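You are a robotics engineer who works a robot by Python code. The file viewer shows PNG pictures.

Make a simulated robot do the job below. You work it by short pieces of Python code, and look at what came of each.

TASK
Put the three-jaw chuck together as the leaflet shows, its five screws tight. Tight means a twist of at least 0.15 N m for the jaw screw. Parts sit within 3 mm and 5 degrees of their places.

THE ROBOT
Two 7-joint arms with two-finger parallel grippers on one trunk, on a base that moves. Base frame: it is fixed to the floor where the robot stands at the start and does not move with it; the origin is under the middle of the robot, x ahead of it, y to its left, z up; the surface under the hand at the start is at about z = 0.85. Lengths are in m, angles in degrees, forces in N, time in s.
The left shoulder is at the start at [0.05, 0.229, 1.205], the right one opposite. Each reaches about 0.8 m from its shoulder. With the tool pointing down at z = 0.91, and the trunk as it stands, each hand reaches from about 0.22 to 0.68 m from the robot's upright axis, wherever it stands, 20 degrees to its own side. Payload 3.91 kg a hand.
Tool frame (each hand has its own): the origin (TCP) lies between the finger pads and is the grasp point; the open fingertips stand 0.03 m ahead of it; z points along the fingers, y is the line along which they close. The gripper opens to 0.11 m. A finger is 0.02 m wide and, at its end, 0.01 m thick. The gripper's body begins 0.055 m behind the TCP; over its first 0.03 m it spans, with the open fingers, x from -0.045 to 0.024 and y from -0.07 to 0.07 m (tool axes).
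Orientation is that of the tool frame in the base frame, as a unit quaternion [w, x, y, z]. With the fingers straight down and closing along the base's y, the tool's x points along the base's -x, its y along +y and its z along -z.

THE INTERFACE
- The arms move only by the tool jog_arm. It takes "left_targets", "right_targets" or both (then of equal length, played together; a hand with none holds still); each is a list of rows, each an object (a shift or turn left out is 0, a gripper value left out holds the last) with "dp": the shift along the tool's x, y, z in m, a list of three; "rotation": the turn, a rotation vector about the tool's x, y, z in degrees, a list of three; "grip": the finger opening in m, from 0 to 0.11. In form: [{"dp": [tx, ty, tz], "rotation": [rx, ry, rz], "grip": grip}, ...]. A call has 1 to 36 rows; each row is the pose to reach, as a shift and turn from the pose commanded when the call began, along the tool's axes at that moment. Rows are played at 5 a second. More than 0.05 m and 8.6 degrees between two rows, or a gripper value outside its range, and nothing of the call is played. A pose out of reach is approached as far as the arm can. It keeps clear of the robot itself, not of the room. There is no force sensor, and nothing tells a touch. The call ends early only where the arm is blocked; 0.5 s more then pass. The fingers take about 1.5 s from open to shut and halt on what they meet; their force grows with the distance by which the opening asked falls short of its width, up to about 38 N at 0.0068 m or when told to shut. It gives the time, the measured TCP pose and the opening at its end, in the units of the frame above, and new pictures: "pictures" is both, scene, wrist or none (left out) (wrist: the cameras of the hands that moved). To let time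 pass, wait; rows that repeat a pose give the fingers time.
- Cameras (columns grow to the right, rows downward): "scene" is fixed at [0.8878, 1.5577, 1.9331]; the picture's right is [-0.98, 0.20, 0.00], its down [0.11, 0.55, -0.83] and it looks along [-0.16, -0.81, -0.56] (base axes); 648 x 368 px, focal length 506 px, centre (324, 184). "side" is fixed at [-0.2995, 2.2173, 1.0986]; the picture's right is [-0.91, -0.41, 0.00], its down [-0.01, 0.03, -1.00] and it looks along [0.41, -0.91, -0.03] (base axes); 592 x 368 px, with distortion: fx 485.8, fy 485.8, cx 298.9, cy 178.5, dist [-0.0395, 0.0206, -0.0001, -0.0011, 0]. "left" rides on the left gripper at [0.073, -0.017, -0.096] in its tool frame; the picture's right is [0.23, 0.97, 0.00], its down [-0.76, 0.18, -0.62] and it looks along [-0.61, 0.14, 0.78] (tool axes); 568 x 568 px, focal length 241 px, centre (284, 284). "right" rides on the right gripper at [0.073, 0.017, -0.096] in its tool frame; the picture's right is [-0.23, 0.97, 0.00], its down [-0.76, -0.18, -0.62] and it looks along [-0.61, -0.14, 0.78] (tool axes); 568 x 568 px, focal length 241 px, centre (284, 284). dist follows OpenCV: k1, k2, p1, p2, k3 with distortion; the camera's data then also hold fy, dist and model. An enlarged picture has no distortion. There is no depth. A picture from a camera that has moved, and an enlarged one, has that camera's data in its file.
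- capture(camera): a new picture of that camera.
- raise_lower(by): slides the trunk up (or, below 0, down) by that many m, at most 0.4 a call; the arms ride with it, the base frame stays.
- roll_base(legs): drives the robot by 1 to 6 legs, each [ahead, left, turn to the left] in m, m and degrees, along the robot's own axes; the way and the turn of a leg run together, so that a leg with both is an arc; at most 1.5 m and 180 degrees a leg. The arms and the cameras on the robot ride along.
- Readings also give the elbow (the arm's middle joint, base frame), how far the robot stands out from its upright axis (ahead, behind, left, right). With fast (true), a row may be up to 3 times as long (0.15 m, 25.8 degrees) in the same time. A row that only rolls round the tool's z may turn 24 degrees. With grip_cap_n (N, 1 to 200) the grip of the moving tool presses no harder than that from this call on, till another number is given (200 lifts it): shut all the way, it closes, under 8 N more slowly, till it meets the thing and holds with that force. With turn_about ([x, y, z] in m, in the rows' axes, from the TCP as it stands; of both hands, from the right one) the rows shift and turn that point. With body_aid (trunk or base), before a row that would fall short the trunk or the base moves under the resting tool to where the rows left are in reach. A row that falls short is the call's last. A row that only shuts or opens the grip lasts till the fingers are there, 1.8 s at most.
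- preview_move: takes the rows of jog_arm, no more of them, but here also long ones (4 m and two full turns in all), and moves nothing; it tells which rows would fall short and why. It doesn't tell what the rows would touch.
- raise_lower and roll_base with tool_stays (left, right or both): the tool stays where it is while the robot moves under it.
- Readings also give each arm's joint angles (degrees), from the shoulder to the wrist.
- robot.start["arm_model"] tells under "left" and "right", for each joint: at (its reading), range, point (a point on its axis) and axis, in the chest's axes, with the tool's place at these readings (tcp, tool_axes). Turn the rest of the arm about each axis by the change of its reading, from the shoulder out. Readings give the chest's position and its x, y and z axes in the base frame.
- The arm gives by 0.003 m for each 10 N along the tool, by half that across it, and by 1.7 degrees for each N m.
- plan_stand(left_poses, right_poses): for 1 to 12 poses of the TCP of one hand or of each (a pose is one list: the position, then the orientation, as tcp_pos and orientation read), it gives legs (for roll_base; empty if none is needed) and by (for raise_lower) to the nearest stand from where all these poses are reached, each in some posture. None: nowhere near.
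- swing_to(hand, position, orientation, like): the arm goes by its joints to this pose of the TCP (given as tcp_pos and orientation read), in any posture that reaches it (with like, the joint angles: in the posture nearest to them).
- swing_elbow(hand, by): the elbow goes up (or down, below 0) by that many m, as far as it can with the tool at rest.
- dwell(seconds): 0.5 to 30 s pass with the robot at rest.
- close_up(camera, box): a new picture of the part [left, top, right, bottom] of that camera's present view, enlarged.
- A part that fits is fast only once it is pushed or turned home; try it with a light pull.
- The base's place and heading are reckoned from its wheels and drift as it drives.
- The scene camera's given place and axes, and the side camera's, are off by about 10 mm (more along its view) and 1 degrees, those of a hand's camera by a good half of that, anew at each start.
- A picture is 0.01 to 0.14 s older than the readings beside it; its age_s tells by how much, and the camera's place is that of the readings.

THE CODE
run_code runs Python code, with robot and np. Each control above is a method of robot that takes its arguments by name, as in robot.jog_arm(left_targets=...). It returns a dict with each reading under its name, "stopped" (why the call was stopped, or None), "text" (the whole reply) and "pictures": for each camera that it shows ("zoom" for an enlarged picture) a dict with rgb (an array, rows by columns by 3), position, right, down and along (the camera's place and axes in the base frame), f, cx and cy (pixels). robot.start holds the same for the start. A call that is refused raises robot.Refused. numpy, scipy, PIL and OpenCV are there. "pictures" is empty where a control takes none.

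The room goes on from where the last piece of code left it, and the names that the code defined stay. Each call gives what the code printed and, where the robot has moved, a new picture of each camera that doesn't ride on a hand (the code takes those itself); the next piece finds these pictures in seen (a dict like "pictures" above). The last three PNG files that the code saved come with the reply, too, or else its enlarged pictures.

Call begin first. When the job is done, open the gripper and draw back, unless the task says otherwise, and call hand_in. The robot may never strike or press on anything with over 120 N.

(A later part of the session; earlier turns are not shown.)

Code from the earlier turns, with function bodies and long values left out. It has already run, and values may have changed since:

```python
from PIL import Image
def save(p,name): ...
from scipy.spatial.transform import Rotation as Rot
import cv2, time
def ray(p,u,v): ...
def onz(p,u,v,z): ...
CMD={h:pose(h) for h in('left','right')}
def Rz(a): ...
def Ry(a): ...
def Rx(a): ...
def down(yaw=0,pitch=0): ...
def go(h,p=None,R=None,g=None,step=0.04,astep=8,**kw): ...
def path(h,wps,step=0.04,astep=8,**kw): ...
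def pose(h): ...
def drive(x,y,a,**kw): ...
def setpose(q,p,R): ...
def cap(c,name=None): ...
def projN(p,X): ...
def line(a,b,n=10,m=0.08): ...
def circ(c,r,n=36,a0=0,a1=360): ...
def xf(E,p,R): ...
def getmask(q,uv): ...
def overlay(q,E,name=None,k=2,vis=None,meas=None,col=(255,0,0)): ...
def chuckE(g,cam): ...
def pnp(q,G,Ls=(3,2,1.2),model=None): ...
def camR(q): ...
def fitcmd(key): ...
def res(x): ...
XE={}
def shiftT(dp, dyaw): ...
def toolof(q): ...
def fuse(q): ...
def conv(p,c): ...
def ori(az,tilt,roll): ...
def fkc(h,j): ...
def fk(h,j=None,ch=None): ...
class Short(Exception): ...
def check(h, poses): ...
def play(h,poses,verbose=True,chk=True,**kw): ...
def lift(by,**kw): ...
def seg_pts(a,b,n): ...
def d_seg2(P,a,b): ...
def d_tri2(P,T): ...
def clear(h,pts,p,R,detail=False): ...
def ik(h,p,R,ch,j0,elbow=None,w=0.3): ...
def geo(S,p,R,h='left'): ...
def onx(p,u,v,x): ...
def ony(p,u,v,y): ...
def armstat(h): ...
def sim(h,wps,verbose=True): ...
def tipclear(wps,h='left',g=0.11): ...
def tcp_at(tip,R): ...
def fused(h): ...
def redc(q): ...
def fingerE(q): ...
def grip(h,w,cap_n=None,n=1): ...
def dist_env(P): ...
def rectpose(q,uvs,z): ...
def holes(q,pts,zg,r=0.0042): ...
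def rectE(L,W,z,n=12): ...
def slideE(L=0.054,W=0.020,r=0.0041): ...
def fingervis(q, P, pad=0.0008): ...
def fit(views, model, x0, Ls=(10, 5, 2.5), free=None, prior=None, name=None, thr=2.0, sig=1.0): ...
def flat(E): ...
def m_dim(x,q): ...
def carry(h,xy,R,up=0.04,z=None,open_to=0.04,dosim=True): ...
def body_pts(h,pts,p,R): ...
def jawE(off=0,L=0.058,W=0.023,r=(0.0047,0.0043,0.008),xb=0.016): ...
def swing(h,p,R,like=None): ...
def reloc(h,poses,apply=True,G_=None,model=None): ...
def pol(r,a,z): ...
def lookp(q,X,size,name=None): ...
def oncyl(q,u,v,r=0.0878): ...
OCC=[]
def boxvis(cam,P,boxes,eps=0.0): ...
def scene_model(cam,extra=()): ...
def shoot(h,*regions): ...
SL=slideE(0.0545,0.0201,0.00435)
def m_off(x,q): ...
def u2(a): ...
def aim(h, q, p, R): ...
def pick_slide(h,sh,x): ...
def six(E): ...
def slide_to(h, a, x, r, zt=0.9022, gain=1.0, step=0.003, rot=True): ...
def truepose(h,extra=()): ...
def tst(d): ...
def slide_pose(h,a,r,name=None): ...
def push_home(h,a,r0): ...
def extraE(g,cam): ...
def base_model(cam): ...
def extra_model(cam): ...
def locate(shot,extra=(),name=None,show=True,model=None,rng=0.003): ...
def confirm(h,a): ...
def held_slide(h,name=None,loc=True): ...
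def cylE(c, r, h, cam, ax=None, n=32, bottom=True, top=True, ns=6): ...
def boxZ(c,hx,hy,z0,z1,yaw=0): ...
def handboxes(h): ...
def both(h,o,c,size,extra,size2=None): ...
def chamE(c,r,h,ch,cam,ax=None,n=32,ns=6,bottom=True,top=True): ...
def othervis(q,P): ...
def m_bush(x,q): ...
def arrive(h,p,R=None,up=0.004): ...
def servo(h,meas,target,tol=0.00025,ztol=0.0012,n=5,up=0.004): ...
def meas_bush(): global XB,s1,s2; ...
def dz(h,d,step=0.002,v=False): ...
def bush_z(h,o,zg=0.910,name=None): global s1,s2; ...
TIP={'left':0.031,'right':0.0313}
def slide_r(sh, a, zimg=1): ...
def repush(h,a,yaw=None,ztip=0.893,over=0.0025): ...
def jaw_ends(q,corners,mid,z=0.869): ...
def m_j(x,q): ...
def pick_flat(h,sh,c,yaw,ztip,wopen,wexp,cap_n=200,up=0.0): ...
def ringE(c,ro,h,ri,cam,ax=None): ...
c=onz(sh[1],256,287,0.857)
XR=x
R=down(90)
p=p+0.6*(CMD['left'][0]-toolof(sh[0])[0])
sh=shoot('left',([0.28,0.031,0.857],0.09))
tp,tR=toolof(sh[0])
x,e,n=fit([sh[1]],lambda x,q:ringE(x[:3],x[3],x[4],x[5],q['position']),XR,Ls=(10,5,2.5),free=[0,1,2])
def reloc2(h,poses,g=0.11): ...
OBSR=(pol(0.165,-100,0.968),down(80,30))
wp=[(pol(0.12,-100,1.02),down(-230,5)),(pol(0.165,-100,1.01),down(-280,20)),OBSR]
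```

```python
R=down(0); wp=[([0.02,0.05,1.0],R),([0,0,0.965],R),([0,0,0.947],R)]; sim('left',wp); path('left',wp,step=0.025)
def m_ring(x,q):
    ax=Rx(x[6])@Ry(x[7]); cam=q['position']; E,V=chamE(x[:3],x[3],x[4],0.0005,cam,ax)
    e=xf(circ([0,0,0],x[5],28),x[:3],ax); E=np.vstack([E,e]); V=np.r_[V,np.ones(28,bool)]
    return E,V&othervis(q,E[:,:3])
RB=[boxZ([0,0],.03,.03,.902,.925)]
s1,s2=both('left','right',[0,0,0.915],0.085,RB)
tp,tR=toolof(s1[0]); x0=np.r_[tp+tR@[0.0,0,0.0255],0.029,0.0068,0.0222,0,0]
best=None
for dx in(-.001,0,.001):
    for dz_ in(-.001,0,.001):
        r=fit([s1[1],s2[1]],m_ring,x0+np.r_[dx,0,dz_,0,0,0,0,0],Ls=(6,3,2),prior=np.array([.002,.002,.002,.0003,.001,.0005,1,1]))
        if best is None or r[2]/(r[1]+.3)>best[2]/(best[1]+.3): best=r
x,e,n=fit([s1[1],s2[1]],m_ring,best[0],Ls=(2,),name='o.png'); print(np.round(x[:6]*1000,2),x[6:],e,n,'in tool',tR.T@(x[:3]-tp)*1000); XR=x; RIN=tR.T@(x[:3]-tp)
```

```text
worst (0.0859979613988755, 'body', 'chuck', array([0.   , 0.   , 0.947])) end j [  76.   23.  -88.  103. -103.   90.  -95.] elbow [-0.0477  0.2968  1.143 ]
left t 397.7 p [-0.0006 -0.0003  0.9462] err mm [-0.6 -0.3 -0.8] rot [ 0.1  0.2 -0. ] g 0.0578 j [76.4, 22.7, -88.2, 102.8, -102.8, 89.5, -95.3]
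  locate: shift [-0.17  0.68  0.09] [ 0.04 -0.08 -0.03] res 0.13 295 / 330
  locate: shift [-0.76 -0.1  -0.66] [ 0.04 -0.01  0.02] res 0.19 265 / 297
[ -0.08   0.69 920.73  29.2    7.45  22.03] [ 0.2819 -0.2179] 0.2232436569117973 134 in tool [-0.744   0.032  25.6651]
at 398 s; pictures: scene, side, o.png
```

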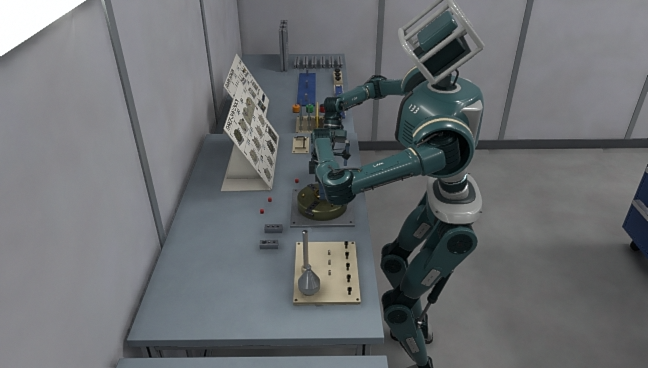

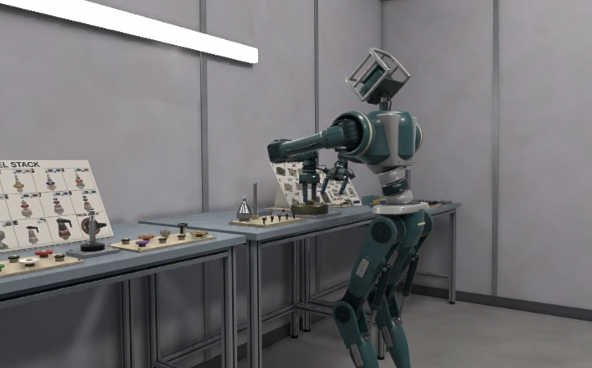

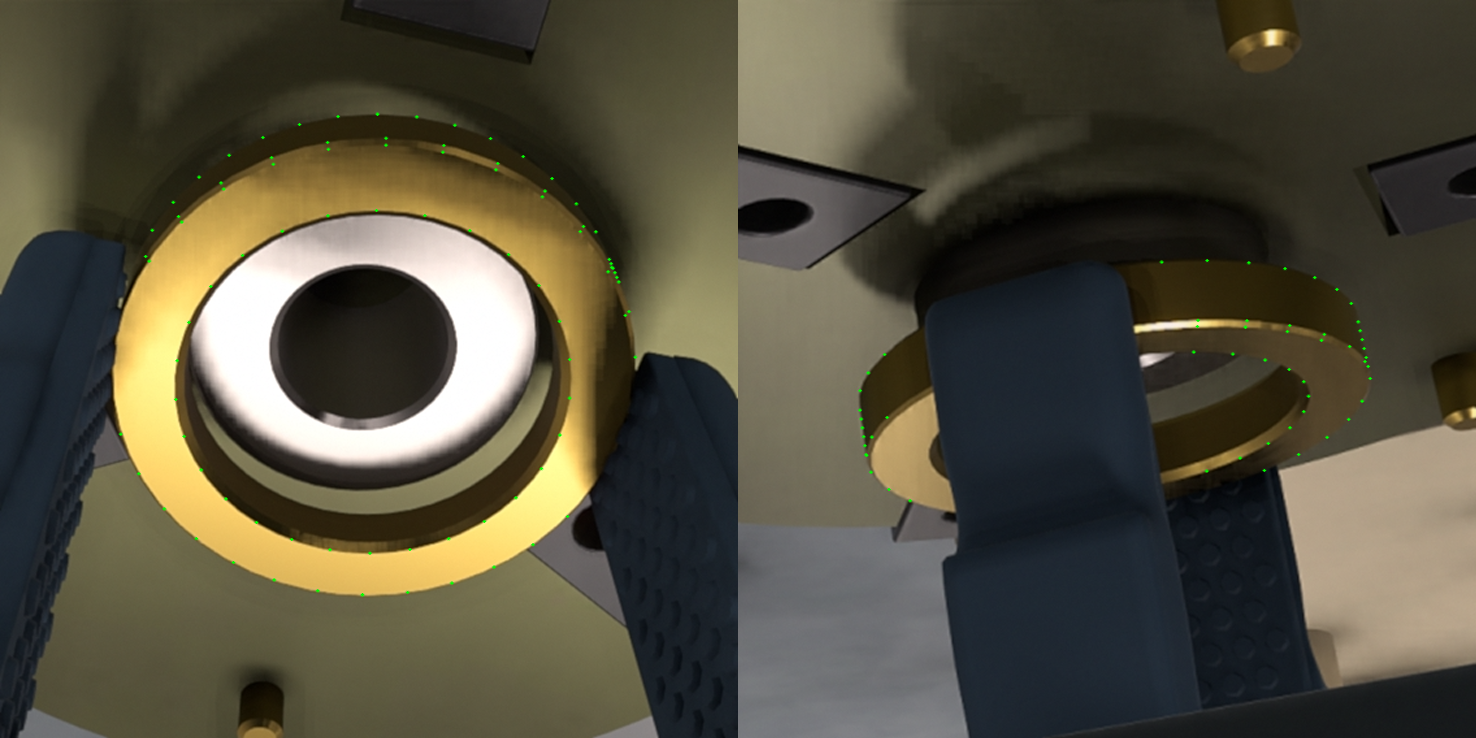

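```python
def meas_ring():
    global s1,s2
    s1,s2=both('left','right',[0,0,0.912],0.085,RB)
    tp,tR=toolof(s1[0]); x0=np.r_[tp+tR@RIN,XR[3:]]
    x,e,n=fit([s1[1],s2[1]],m_ring,x0,Ls=(5,3,2),free=[0,1,2,6,7],prior=np.array([.002,.002,.002,.0003,.002,.0005,1,1]))
    print('   ring',np.round(x[:3]*1000,2),np.round(x[6:],2),round(e,2),n,'in tool',np.round(tR.T@(x[:3]-tp)*1000,2)); return x[:3]
ok=servo('left',meas_ring,[0.0,-0.0001,0.9203],tol=0.0003); print(ok)
c=meas_ring()
for d in(-0.005,-0.0055):
    dz('left',d); c2=meas_ring(); print('moved',(c2[2]-c[2])*1000,'of',d*1000)
    if c2[2]-c[2]>d+0.002: break
    c=c2
save(s1[1],'z.png'); save(s2[1],'z2.png')
```

```text
locate: shift [-0.19  0.69  0.09] [ 0.04 -0.09 -0.03] res 0.12 297 / 330
  locate: shift [-0.73 -0.06 -0.69] [ 0.04 -0.    0.02] res 0.2 265 / 297
   ring [ -0.08   0.7  920.71] [ 0.28 -0.21] 0.17 141 in tool [-0.76  0.04 25.68]
   off mm [-0.08  0.8   0.41]
  locate: shift [-0.26  0.03 -0.33] [ 0.03 -0.03 -0.03] res 0.12 302 / 332
  locate: shift [-0.81 -0.08 -0.63] [0.05 0.01 0.02] res 0.2 264 / 297
   ring [ -0.3   -1.14 920.56] [ 0.31 -0.22] 0.21 145 in tool [-0.75  0.04 25.69]
   off mm [-0.3  -1.04  0.26]
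  locate: shift [-0.07 -0.6  -0.43] [ 0.08 -0.04 -0.1 ] res 0.13 301 / 333
  locate: shift [-0.75 -0.18 -0.64] [0.05 0.01 0.03] res 0.21 264 / 297
   ring [  0.39   0.53 920.16] [ 0.31 -0.23] 0.22 141 in tool [-0.74  0.02 25.69]
   off mm [ 0.39  0.63 -0.14]
  locate: shift [-1.26 -0.03  0.12] [ 0.03 -0.06 -0.04] res 0.12 306 / 337
  locate: shift [-0.81 -0.15 -0.59] [0.05 0.   0.02] res 0.19 269 / 297
   ring [  1.34  -0.23 919.92] [ 0.29 -0.26] 0.22 142 in tool [-0.75  0.04 25.72]
   off mm [ 1.34 -0.13 -0.38]
  locate: shift [ 0.06 -0.02  0.32] [ 0.04 -0.02  0.02] res 0.12 303 / 334
  locate: shift [-0.76 -0.07 -0.66] [0.06 0.   0.03] res 0.19 270 / 297
   ring [  0.47  -0.3  920.85] [ 0.3  -0.24] 0.19 141 in tool [-0.77  0.04 25.72]
   off mm [ 0.47 -0.2   0.55]
False
  locate: shift [ 0.06 -0.01  0.32] [ 0.04 -0.01  0.01] res 0.12 301 / 334
  locate: shift [-0.79 -0.1  -0.62] [0.05 0.   0.02] res 0.21 270 / 297
   ring [  0.47  -0.3  920.85] [ 0.29 -0.24] 0.2 143 in tool [-0.77  0.04 25.72]
  locate: shift [0.04 0.68 0.25] [ 0.02  0.   -0.04] res 0.13 255 / 293
  locate: shift [-0.8  -0.07 -0.66] [0.05 0.   0.03] res 0.19 265 / 297
   ring [ -0.42  -0.22 915.09] [ 0.36 -0.21] 0.24 143 in tool [-0.74  0.02 25.68]
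moved -5.761252742919942 of -5.0
  locate: shift [-0.02 -0.39 -0.56] [ 0.05 -0.07 -0.08] res 0.15 241 / 281
  locate: shift [-0.84 -0.2  -0.56] [0.03 0.01 0.02] res 0.2 260 / 293
   ring [ -0.42  -0.25 910.  ] [ 0.22 -0.12] 0.26 128 in tool [-0.73  0.02 25.67]
moved -5.087050120147318 of -5.5
at 404 s; pictures: scene, side, z.png, z2.png
```

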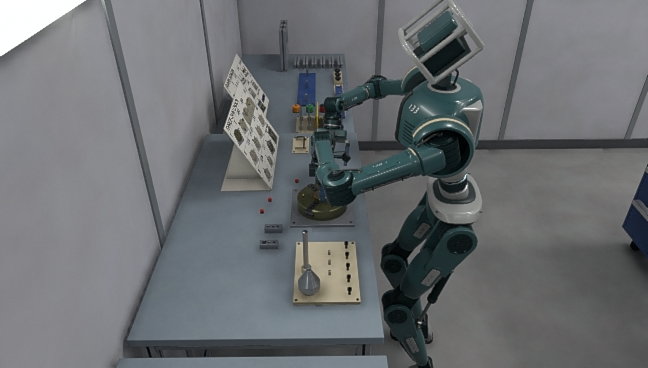

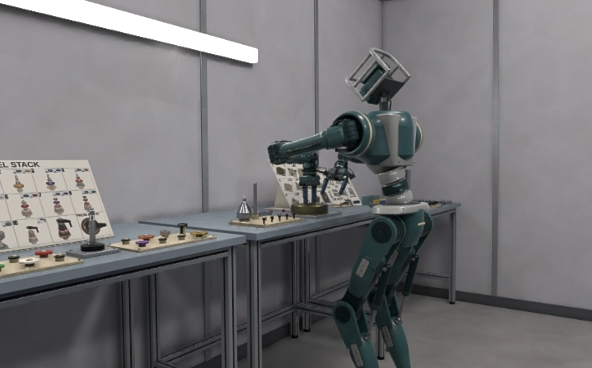

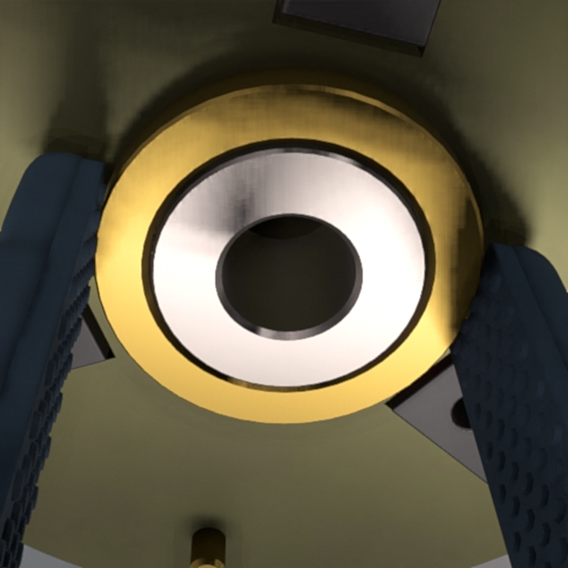

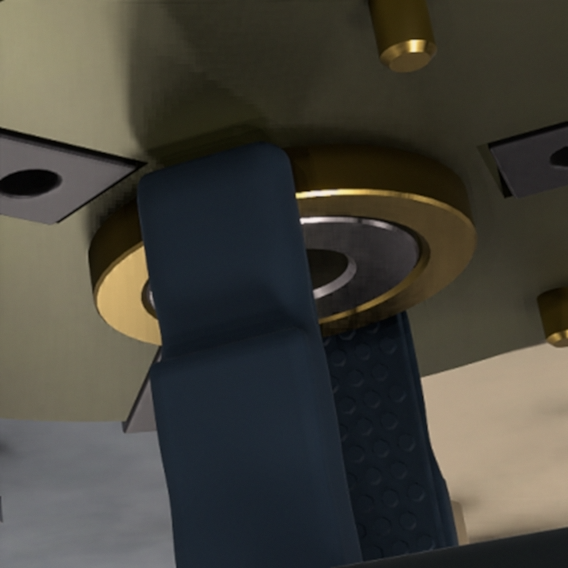

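```python
grip('left',0.065,None,2); dz('left',0.012,0.006); grip('left',0.044,None,2)
for d in(-0.004,-0.003,-0.003):
    dz('left',d); sh=shoot('left',([0,0,0.902],0.22)); tp,_=locate(sh,extra=RB+handboxes('right'),show=False); print('cmd z',round(CMD['left'][0][2]*1000,2),'true',np.round(tp*1000,2))
dz('left',0.06,0.02)
OCC[:]=[boxZ([0,0],.029,.0122,.902,.9102,a_) for a_ in(0,45,90,135)]
def ring_model(cam):
    E,V=chamE(np.array([0,0,0.910]),0.0292,0.0075,0.0005,cam,bottom=False); V[-12:]=False; E[:,2]+=0; return E,V
PINS=[np.array([-0.018,0.2601,0.872]),np.array([-0.018,0.3056,0.872]),np.array([-0.018,0.3509,0.872])]
wp=[([-0.02,0.15,1.02],down(0)),([-0.018,0.255,0.94],down(0),0.04)]; sim('left',wp); path('left',wp)
p1=shoot('left',(PINS[0],0.05)); save(p1[0],'l.png'); save(p1[1],'z.png')
```

```text
left grip 0.0647
left grip 0.0437
cmd z 944.5 true [ -1.65  -0.1  943.4 ]
cmd z 941.5 true [ -1.64  -0.73 940.54]
cmd z 938.5 true [ -1.76  -0.67 940.44]
worst (0.043696100133820324, 'body', 'rod', array([-0.018,  0.255,  0.94 ])) end j [  72.   69.  -86.  121. -102.   82. -123.] elbow [-0.1962  0.493   1.1746]
left t 411.5 p [-0.0176  0.2551  0.9381] err mm [ 0.4  0.1 -1.9] rot [ 0.2  0.  -0. ] g 0.0396 j [70.4, 69.4, -84.5, 121.1, -102.7, 82.6, -123.2]
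at 412 s; pictures: scene, side, l.png, z.png
```

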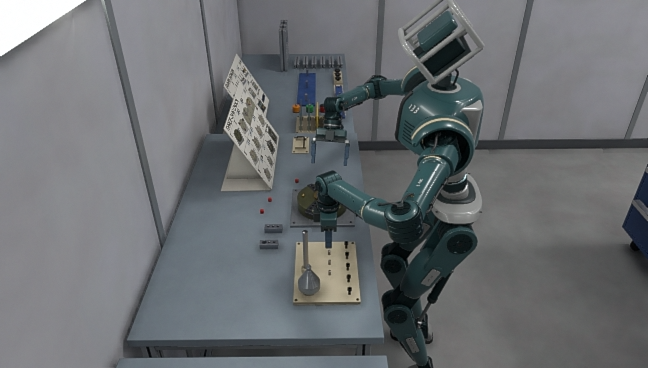

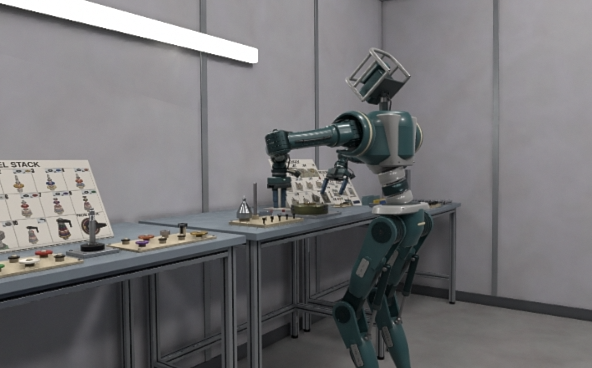

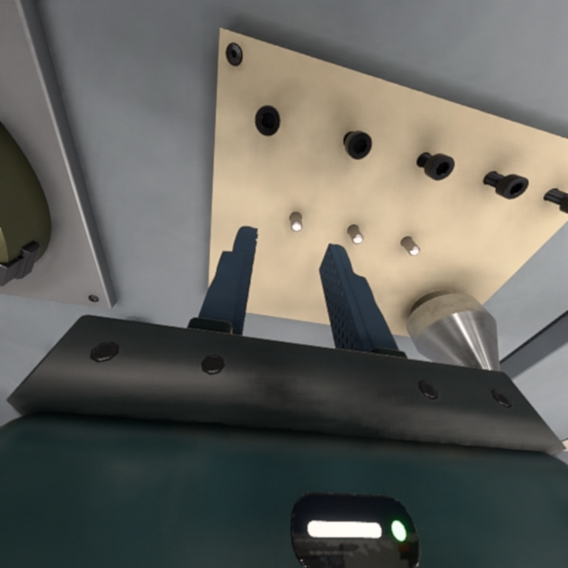

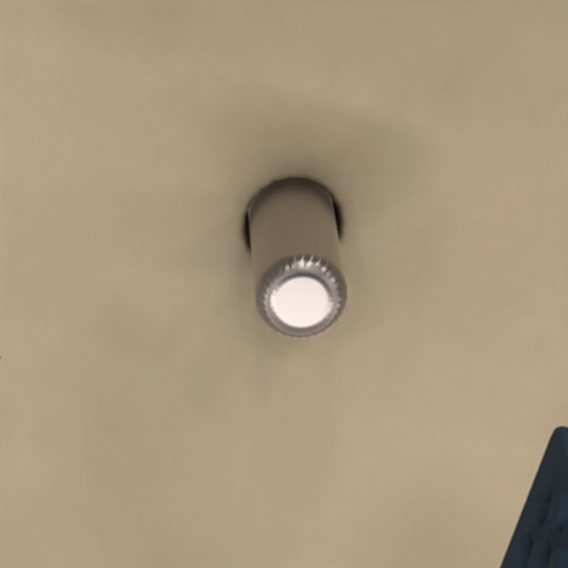

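```python
TIP['left']=0.0305
def m_pin_tray(x,q):
    E,V=chamE(x[:3],x[3],x[2]-0.858,0.0012,q['position'],n=20); V[40:50]=False; return E,V
def find_pin(sh,c0,name=None):
    q=sh[1]; best=None
    for dx in(-.002,0,.002):
        for dy in(-.002,0,.002):
            r=fit([q],m_pin_tray,[c0[0]+dx,c0[1]+dy,c0[2],0.004],Ls=(10,5,2.5),free=[0,1])
            if best is None or r[2]/(r[1]+.5)>best[2]/(best[1]+.5): best=r
    x,e,n=fit([q],m_pin_tray,best[0],Ls=(2.5,),free=[0,1],name=name); print('pin',np.round(x*1000,2),round(e,2),n); return x
b=onz(p1[1],293,222,0.858); o,d=ray(p1[1],301,302); t=(b[:2]-o[:2])@d[:2]/(d[:2]@d[:2]); print(b,o+d*t)
ZP=(o+d*t)[2]
x=find_pin(p1,[b[0],b[1],ZP],'o.png')
```

```text
[-0.0184  0.2612  0.858 ] [-0.0183  0.261   0.8753]
pin [-18.35 261.07 875.29   4.  ] 0.47 40
at 412 s; pictures: o.png
```

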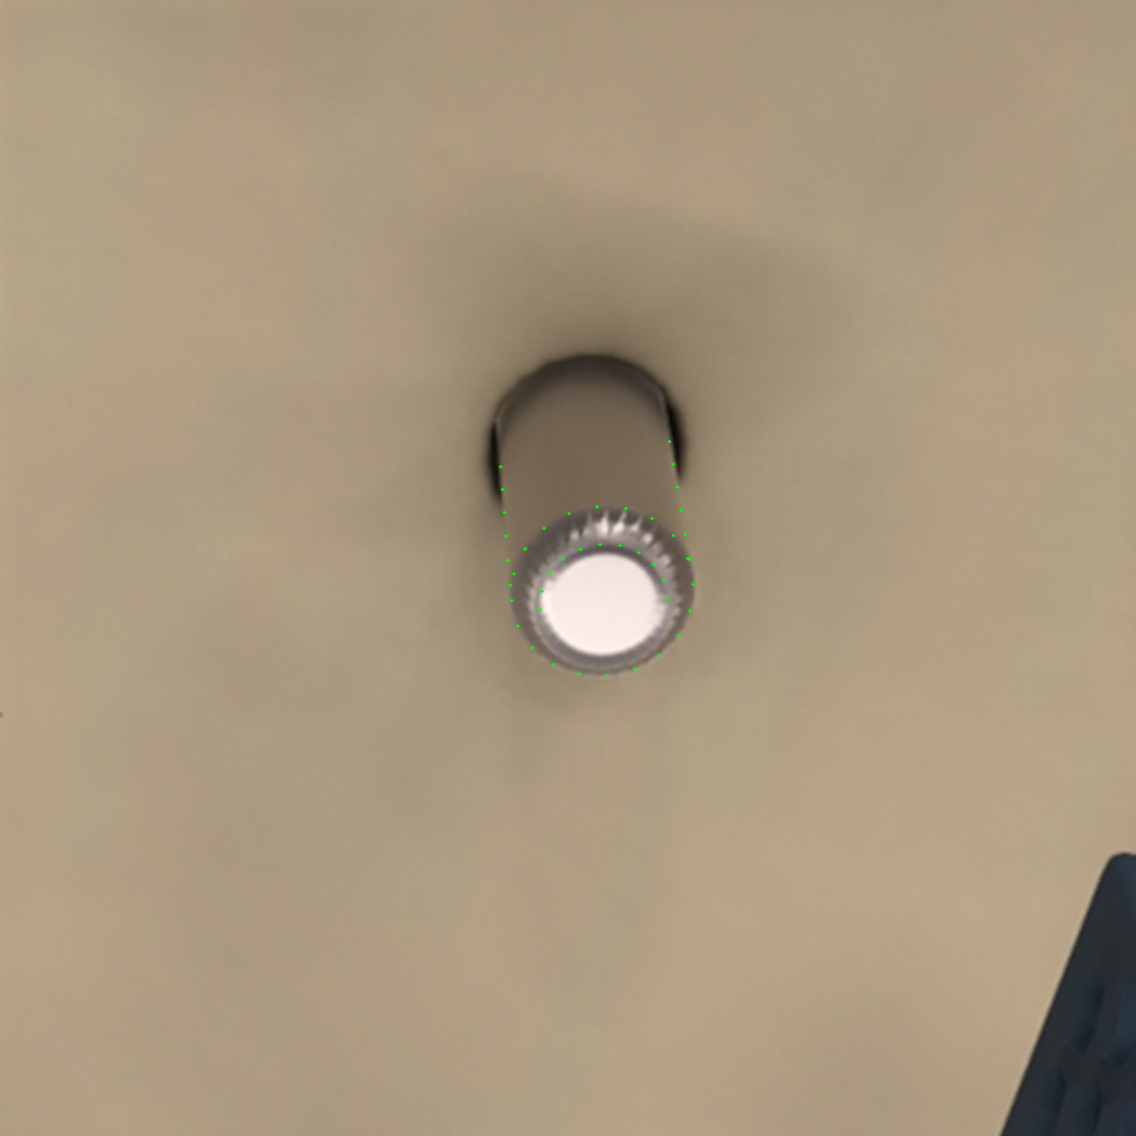

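```python
def pick_round(h,sh,c,yaw,ztip,wopen,wexp,cap_n=200,tol=0.0015):
    R=down(yaw); p=np.array([c[0],c[1],ztip+TIP[h]]); tp=toolof(sh[0])[0]; p=p+0.6*(CMD[h][0]-tp)
    go(h,p+[0,0,0.02],R,g=wopen,verbose=False); go(h,p,R,step=0.007,verbose=False)
    w=grip(h,0,cap_n,3); assert abs(w-wexp)<tol,w
pick_round('left',p1,x,0,0.865,0.024,0.008)
dz('left',0.016,0.003); dz('left',0.07,0.025)
H60=pol(0.0627,60,0.902)
path('left',[(H60+[0,0.04,0.075],down(0)),(H60+[0,0,0.065],down(0)),(H60+[0,0,0.052],down(0))],step=0.025)
def both(h,o,c,size,extra,size2=None):
    s1=shoot(h,(c,size),([c[0]*.6,c[1]*.6,0.902],0.2)); s2=shoot(o,(c,size2 or size),([0,0,0.89],0.25))
    locate([s1[0],s1[2]],extra=list(extra)+handboxes(o),show=SHOW); locate([s2[0],s2[2]],extra=list(extra)+handboxes(h),show=SHOW)
    for s in(s1,s2): setpose(s[1],s[0]['position'],camR(s[0]))
    return s1,s2
SHOW=True
s1,s2=both('left','right',H60+[0,0,0.014],0.05,[]); save(s1[1],'z.png'); save(s2[1],'z2.png')
```

```text
left grip 0.0063
Traceback (most recent call last):
  File "code114", line 6, in <module>
    pick_round('left',p1,x,0,0.865,0.024,0.008)
    ~~~~~~~~~~^^^^^^^^^^^^^^^^^^^^^^^^^^^^^^^^^
  File "code114", line 5, in pick_round
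    w=grip(h,0,cap_n,3); assert abs(w-wexp)<tol,w
                                ^^^^^^^^^^^^^^^
AssertionError: 0.0063
at 414 s; pictures: scene, side
```

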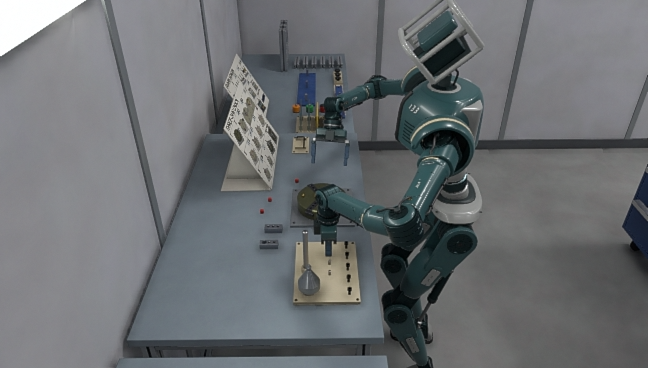

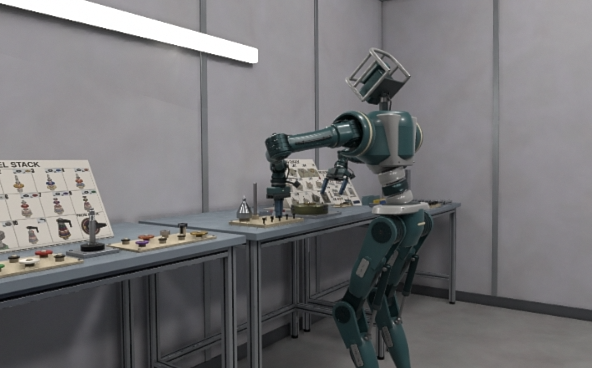

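```python
sh=shoot('left',([x[0],x[1],0.868],0.05)); save(sh[1],'z.png')
```

```text
at 414 s; pictures: z.png
```

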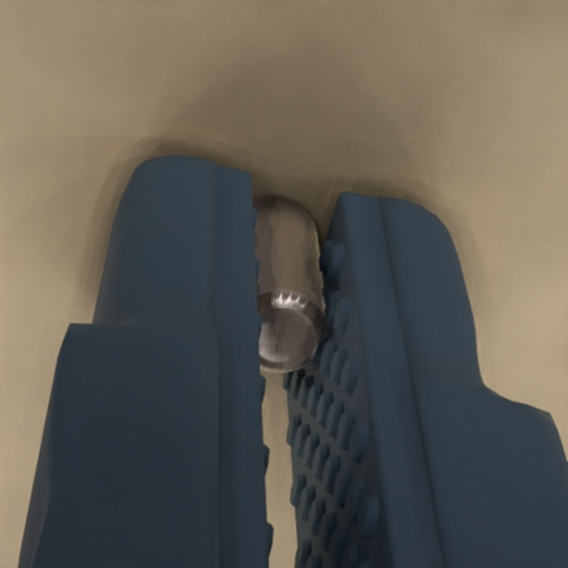

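```python
dz('left',0.016,0.003); dz('left',0.07,0.025)
H60=pol(0.0627,60,0.902)
path('left',[(H60+[0,0.04,0.075],down(0)),(H60+[0,0,0.065],down(0)),(H60+[0,0,0.052],down(0))],step=0.025)
def both(h,o,c,size,extra,size2=None):
    s1=shoot(h,(c,size),([c[0]*.6,c[1]*.6,0.902],0.2)); s2=shoot(o,(c,size2 or size),([0,0,0.89],0.25))
    locate([s1[0],s1[2]],extra=list(extra)+handboxes(o),show=SHOW); locate([s2[0],s2[2]],extra=list(extra)+handboxes(h),show=SHOW)
    for s in(s1,s2): setpose(s[1],s[0]['position'],camR(s[0]))
    return s1,s2
SHOW=True
s1,s2=both('left','right',H60+[0,0,0.014],0.05,[]); save(s1[1],'z.png'); save(s2[1],'z2.png')
```

```text
left t 419.5 p [0.0324 0.0552 0.953 ] err mm [ 1.   0.9 -1. ] rot [ 0.2  0.  -0. ] g 0.0063 j [77.8, 31.3, -86.9, 102.9, -100.9, 89.3, -103.9]
  locate: shift [-0.5  -0.83 -0.16] [ 0.04 -0.06 -0.05] res 0.18 220 / 259
  locate: shift [-0.64 -0.14 -0.65] [0.06 0.01 0.05] res 0.18 304 / 351
at 420 s; pictures: scene, side, z.png, z2.png
```

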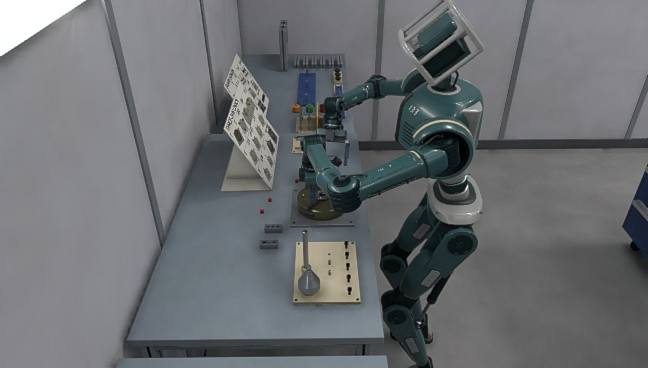

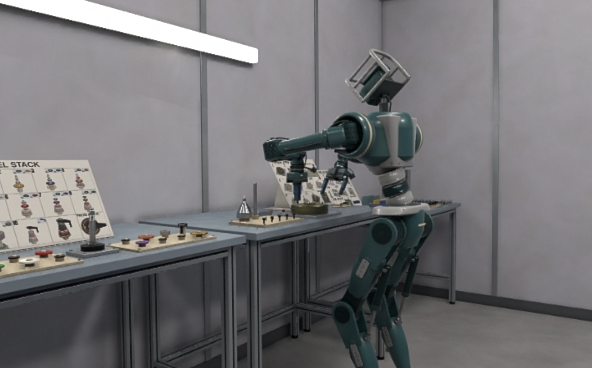

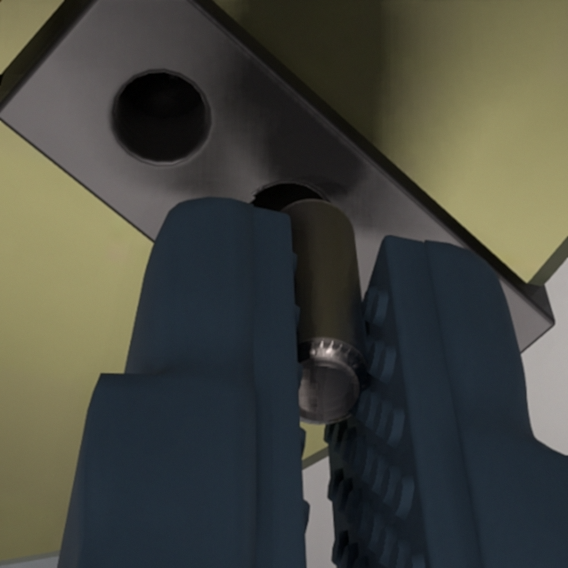

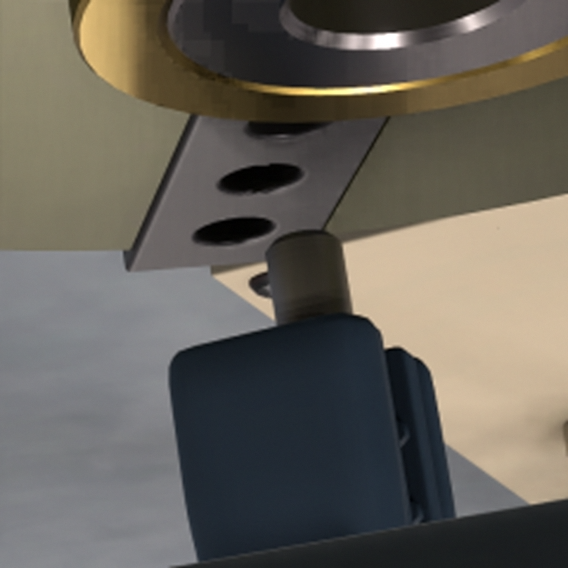

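```python
def m_pin(x,q):
    # x: centre of the lower end, two tilts, length
    ax=Rx(x[3])@Ry(x[4]); top=x[:3]+ax@[0,0,x[5]]
    E,V=chamE(top,0.004,x[5]-0.0012,0.0012,q['position'],ax,n=20,ns=14)
    return E,V&othervis(q,E[:,:3])&(E[:,2]>0.9025)
def fingervis(q,P,pad=0.0004):
    if q['cam'] not in XE: return np.ones(len(P),bool)
    p,R=toolof(q); c=XE[q['cam']][0]; X=(P-p)@R; vis=np.ones(len(P),bool); g=q['g']/2
    for lo,hi in([(-.01,g,-.06),(.01,g+.010,.03)],[(-.01,-g-.010,-.06),(.01,-g,.03)],[(-.011,g+.003,-.06),(.011,g+.0135,.008)],[(-.011,-g-.0135,-.06),(.011,-g-.003,.008)],[(-.045,-.062,-.12),(.0225,.062,-.054)]):
        lo=np.array(lo)-pad;hi=np.array(hi)+pad; d=X-c; t1=(lo-c)/d;t2=(hi-c)/d
        tn=np.minimum(t1,t2).max(1); tf=np.maximum(t1,t2).min(1); vis&=~((tn<tf)&(tn<1)&(tf>0))
    return vis
def gscore(q,E,V,sig=1.2):
    if 'gxy' not in q:
        im=cv2.GaussianBlur(q['rgb'].astype(np.float32),(0,0),sig); q['gxy']=(cv2.Sobel(im,-1,1,0)/8,cv2.Sobel(im,-1,0,1)/8)
    return q['gxy']
def coarse(views,model,x0,rng,step=0.0004):
    # best shift (added to x[:3]) by edge strength
    ax=[np.arange(-r,r+1e-9,step) if r>0 else np.zeros(1) for r in rng]; D=np.array(np.meshgrid(*ax)).reshape(3,-1).T; sc=0
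    for q in views:
        E,V=model(np.array(x0,float),q); V=V&fingervis(q,E[:,:3]); E=E[V]; uv=projN(q,E[:,:3]); ok=getmask(q,uv); E=E[ok]; uv=uv[ok]
        if len(E)==0: continue
        t=projN(q,E[:,:3]+E[:,3:]*1e-4)-uv; t/=np.linalg.norm(t,axis=1)[:,None]; gx_,gy_=gscore(q,E,V,2.0)
        U=(projN(q,E[None,:,:3]+D[:,None])-.5).astype(np.float32)
        a_=cv2.remap(gx_,U[...,0],U[...,1],cv2.INTER_LINEAR); b_=cv2.remap(gy_,U[...,0],U[...,1],cv2.INTER_LINEAR)
        sc=sc+np.sqrt(np.linalg.norm(-a_*t[None,:,1:2]+b_*t[None,:,0:1],axis=2)).sum(1)
    x=np.array(x0,float); x[:3]+=D[np.argmax(sc)]; return x
tp,tR=toolof(s1[0]); x0=coarse([s1[1],s2[1]],m_pin,np.r_[tp+tR@[0,0,0.0435],0,0,0.022],(.003,.001,.003))
x,e,n=fit([s1[1],s2[1]],m_pin,x0,Ls=(10,5,3),prior=np.array([.002,.002,.002,1,4,.003]),name='o.png',sig=1.5); print(np.round(x[:3]*1000,2),x[3:],e,n,'in tool',tR.T@(x[:3]-tp)*1000)
```

```text
[ 29.03  55.41 909.35] [ 3.4921 -5.0639  0.0254] 0.5660705533505724 37 in tool [ 1.55    0.1305 42.9869]
at 420 s; pictures: o.png
```

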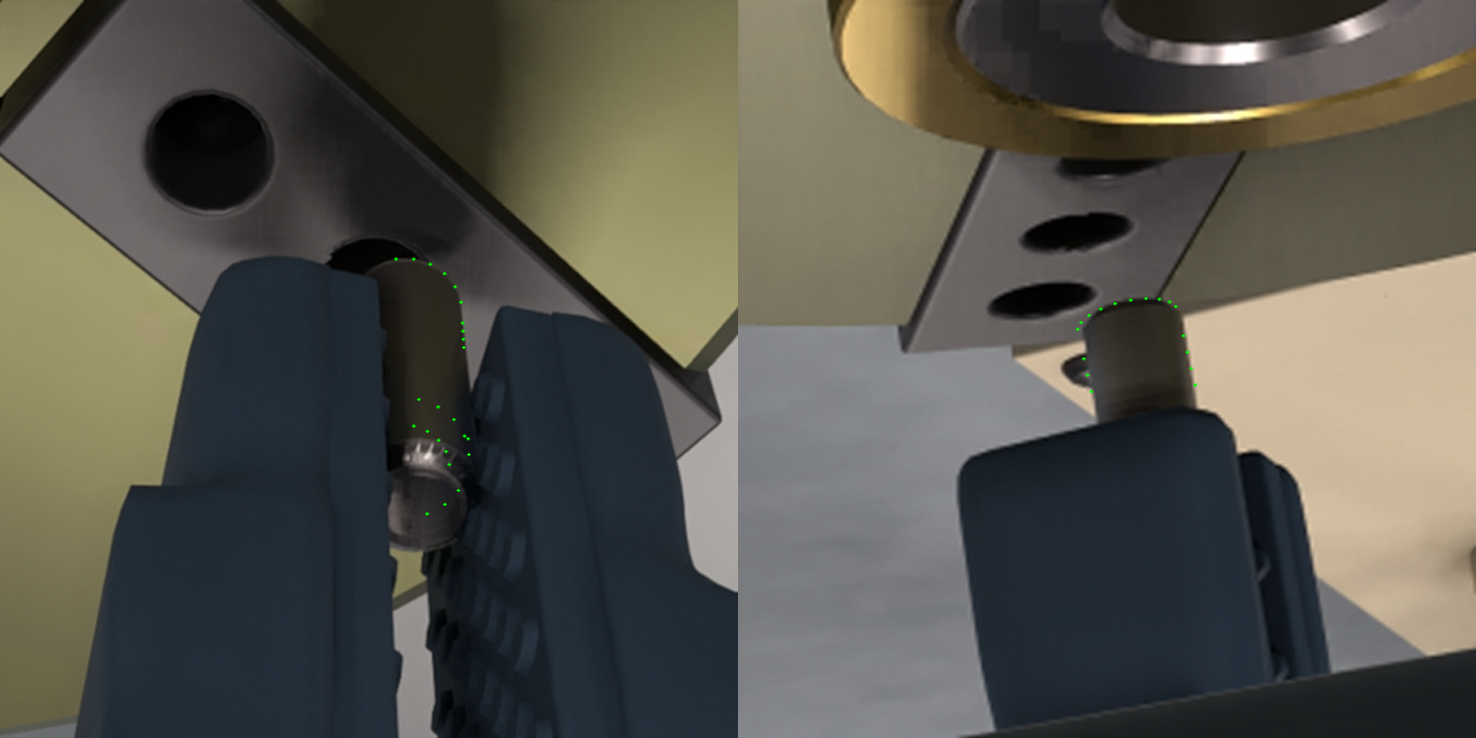

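```python
def intool(q,u,v,zt):
    p,R=toolof(q); o,d=ray(q,u,v); o=R.T@(o-p); d=R.T@d; return (o+d*(zt-o[2])/d[2])*1000
for zt in(0.019,0.021,0.023): print(zt,intool(s1[1],324,391,zt),intool(s1[1],322,423,zt),intool(s1[1],326,362,zt),intool(s1[1],358,392,zt))
def toolplane_y(q,u,v,tp,tR):
    o,d=ray(q,u,v); o=tR.T@(o-tp); d=tR.T@d; return (o+d*(0-o[1])/d[1])*1000
for uv in[(266,252),(277,322),(343,243),(352,312),(305,231)]: print(uv,toolplane_y(s2[1],*uv,tp,tR))
im=cv2.resize(s2[1]['rgb'][200:350,230:390],None,fx=6,fy=6,interpolation=cv2.INTER_CUBIC); Image.fromarray(im).save('z2.png')
im=cv2.resize(s1[1]['rgb'][170:450,220:420],None,fx=4,fy=4,interpolation=cv2.INTER_CUBIC); Image.fromarray((255*(im/255.)**.6).astype(np.uint8)).save('z.png')
```

```text
0.019 [ 0.4629  0.7298 19.    ] [-2.5395  1.3212 19.    ] [ 3.1141  0.2226 19.    ] [ 0.9643  3.4001 19.    ]
0.021 [-0.7661  1.114  21.    ] [-3.8226  1.716  21.    ] [ 1.933   0.5977 21.    ] [-0.2556  3.8324 21.    ]
0.023 [-1.995   1.4981 23.    ] [-5.1056  2.1108 23.    ] [ 0.7518  0.9727 23.    ] [-1.4755  4.2646 23.    ]
(266, 252) [-1.9414  0.     42.1191]
(277, 322) [-1.9108  0.     34.5617]
(343, 243) [ 6.264   0.     41.0727]
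(352, 312) [ 6.0376  0.     33.7351]
(305, 231) [ 2.5027 -0.     43.3049]
at 420 s; pictures: z2.png, z.png
```

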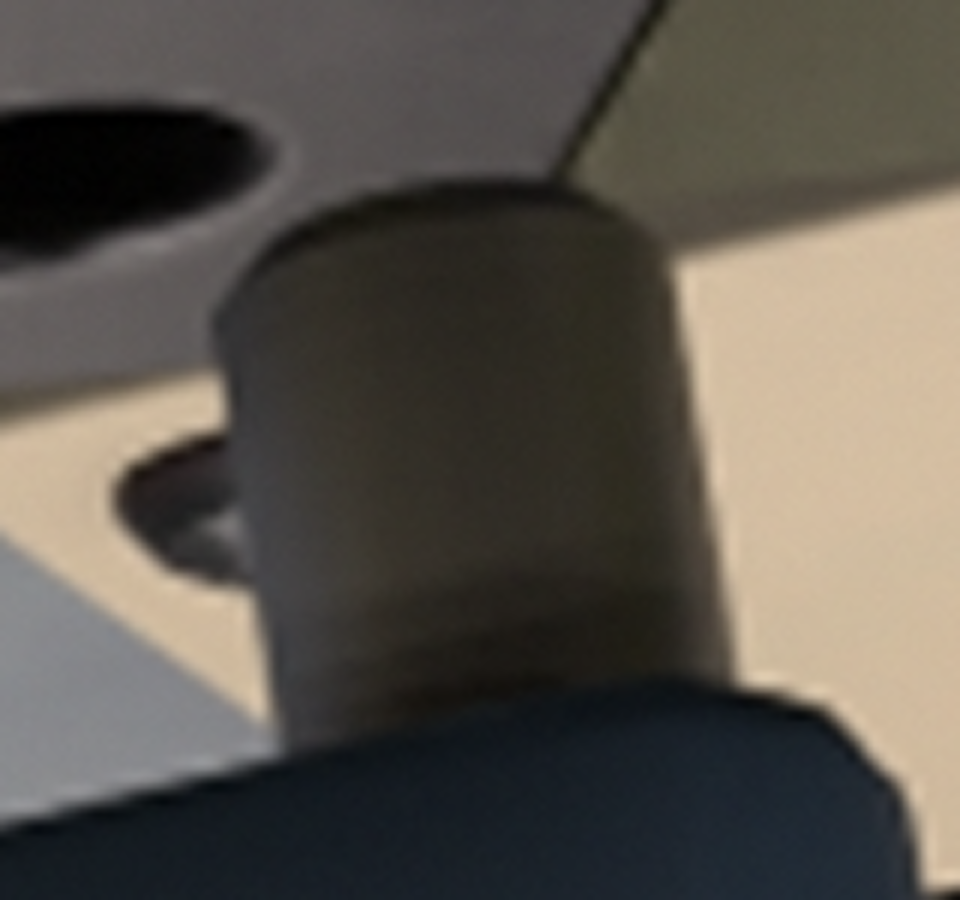

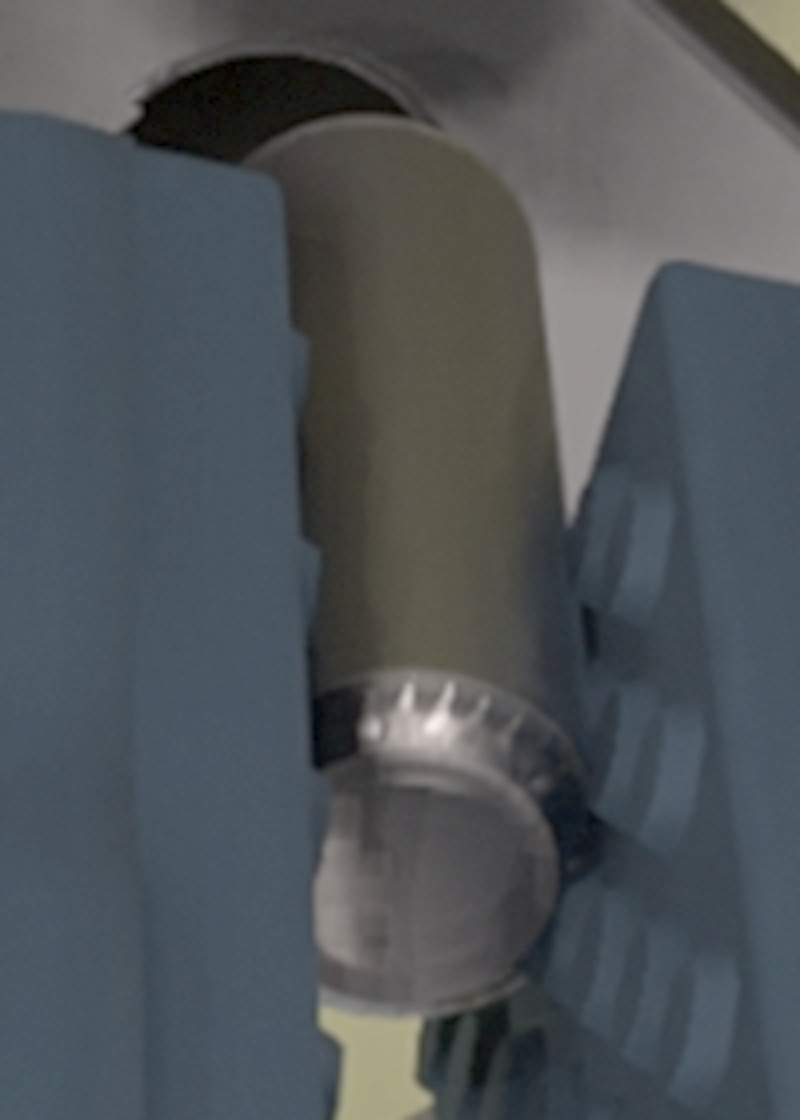

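```python
def fitpin(h,s1,s2,intool0,name=None,freeL=False,L=0.026):
    tp,tR=toolof(s1[0]); x0=coarse([s1[1],s2[1]],m_pin,np.r_[tp+tR@np.array(intool0),0,0,L],(.0025,.0006,.003))
    x,e,n=fit([s1[1],s2[1]],m_pin,x0,Ls=(6,3),free=[0,1,2,3,4]+([5] if freeL else []),prior=np.array([.001,.001,.001,.3,1,.002]),name=name,sig=1.5)
    it=tR.T@(x[:3]-tp); print('   pin',np.round(x[:3]*1000,2),np.round(x[3:5],1),round(x[5]*1000,1),round(e,2),n,'in tool',np.round(it*1000,2)); return x,it
x,PIT=fitpin('left',s1,s2,[0.0021,0,0.043],'o.png',True)
def fit_slide(views,a,name=None,occ=()):
    def m(x,q):
        E=xf(SL,x[:3],Rz(a+x[3])); return E,othervis(q,E[:,:3])&boxvis(q['position'],E[:,:3],list(OCC)+list(occ))
    x0=coarse(views,m,np.r_[pol(0.063,a,0.902),0],(.0016,.0016,0))
    x,e,n=fit(views,m,x0,Ls=(5,3),free=[0,1,3],prior=np.array([.001,.001,.001,.5]),name=name,sig=1.5); print('   slide',np.round(Rz(-a)@x[:3]*1000,2),round(x[3],2),round(e,2),n); return x
xs=fit_slide([s1[1],s2[1]],60,'o2.png',[boxZ(x,.0045,.0045,x[2],x[2]+.026)])
```

```text
pin [ 28.97  55.24 909.17] [ 0.4 -2.5] 28.1 0.55 41 in tool [ 1.61 -0.04 43.17]
   slide [ 64.85   0.44 902.  ] -0.01 0.44 66
at 420 s; pictures: o.png, o2.png
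```

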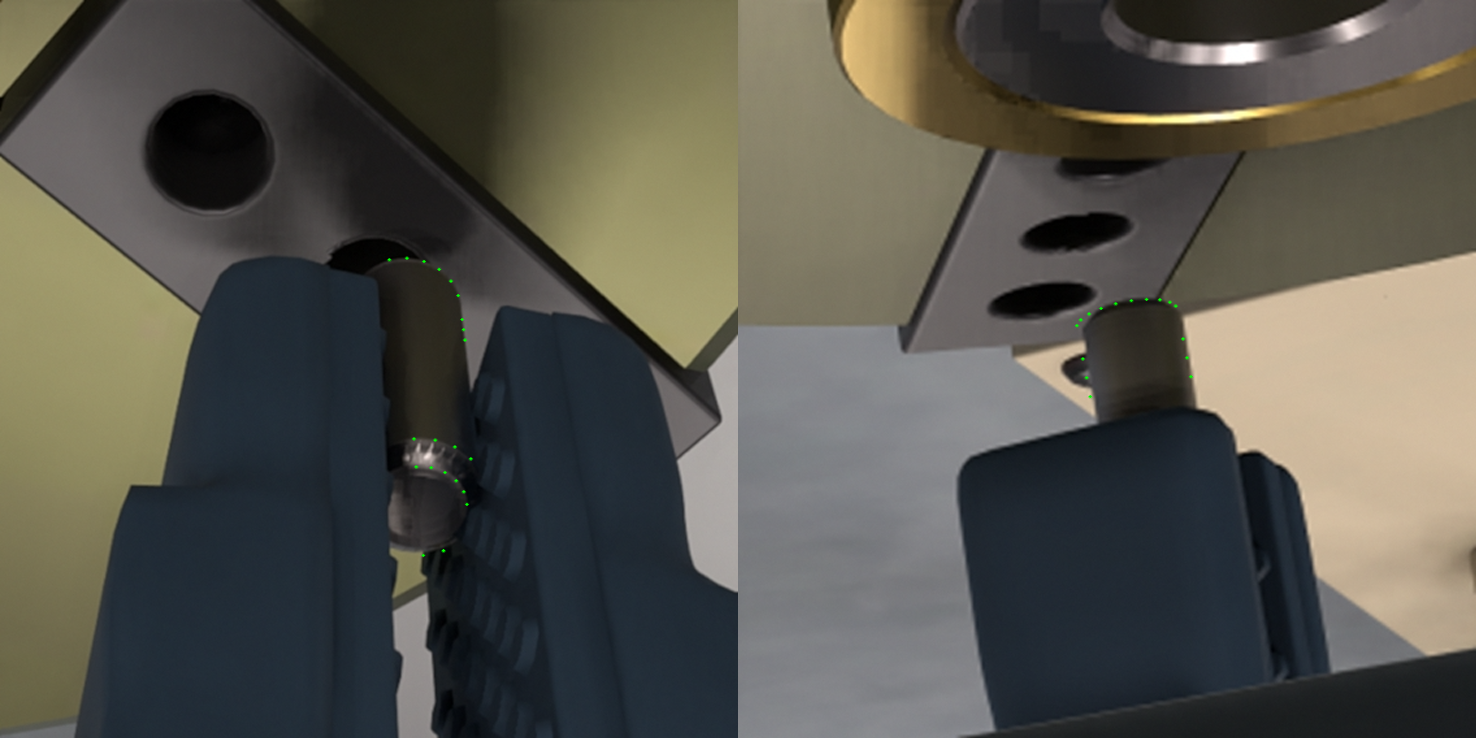

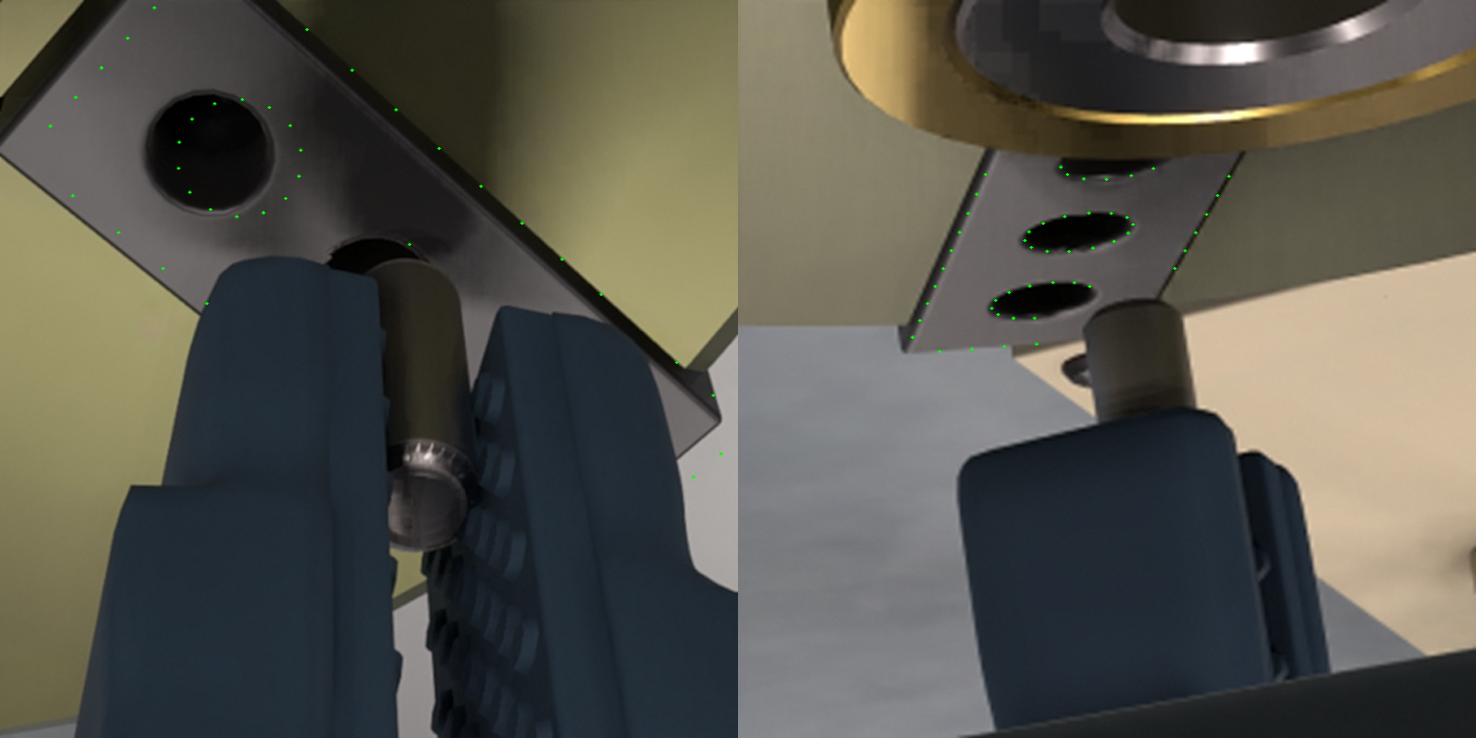

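```python
def fit_slide(views,a,name=None,occ=()):
    def m(x,q):
        E=xf(SL,x[:3],Rz(a+x[3])); return E,othervis(q,E[:,:3])&boxvis(q['position'],E[:,:3],list(OCC)+list(occ))
    x0=coarse(views,m,np.r_[pol(0.063,a,0.9023),0],(.0016,.0016,.0012))
    x,e,n=fit(views,m,x0,Ls=(5,3),prior=np.array([.001,.001,.001,.3]),name=name,sig=1.5); print('   slide',np.round(Rz(-a)@x[:3]*1000,2),round(x[3],2),round(e,2),n); return x
xs=fit_slide([s1[1],s2[1]],60,'o2.png',[boxZ(x,.0045,.0045,x[2],x[2]+.026)])
def m_pin(x,q):
    ax=Rx(x[3])@Ry(x[4]); top=x[:3]+ax@[0,0,x[5]]
    E,V=chamE(top,0.0039,x[5]-0.0012,0.0012,q['position'],ax,n=20,ns=14)
    return E,V&othervis(q,E[:,:3])&(E[:,2]>0.903)
x,PIT=fitpin('left',s1,s2,[0.0021,0,0.043],'o.png',True)
```

```text
slide [ 62.72  -0.34 902.77] 0.07 0.38 86
   pin [ 28.84  55.29 909.22] [ 0.4 -2.8] 28.3 0.47 42 in tool [ 1.74  0.   43.12]
at 420 s; pictures: o2.png, o.png
```

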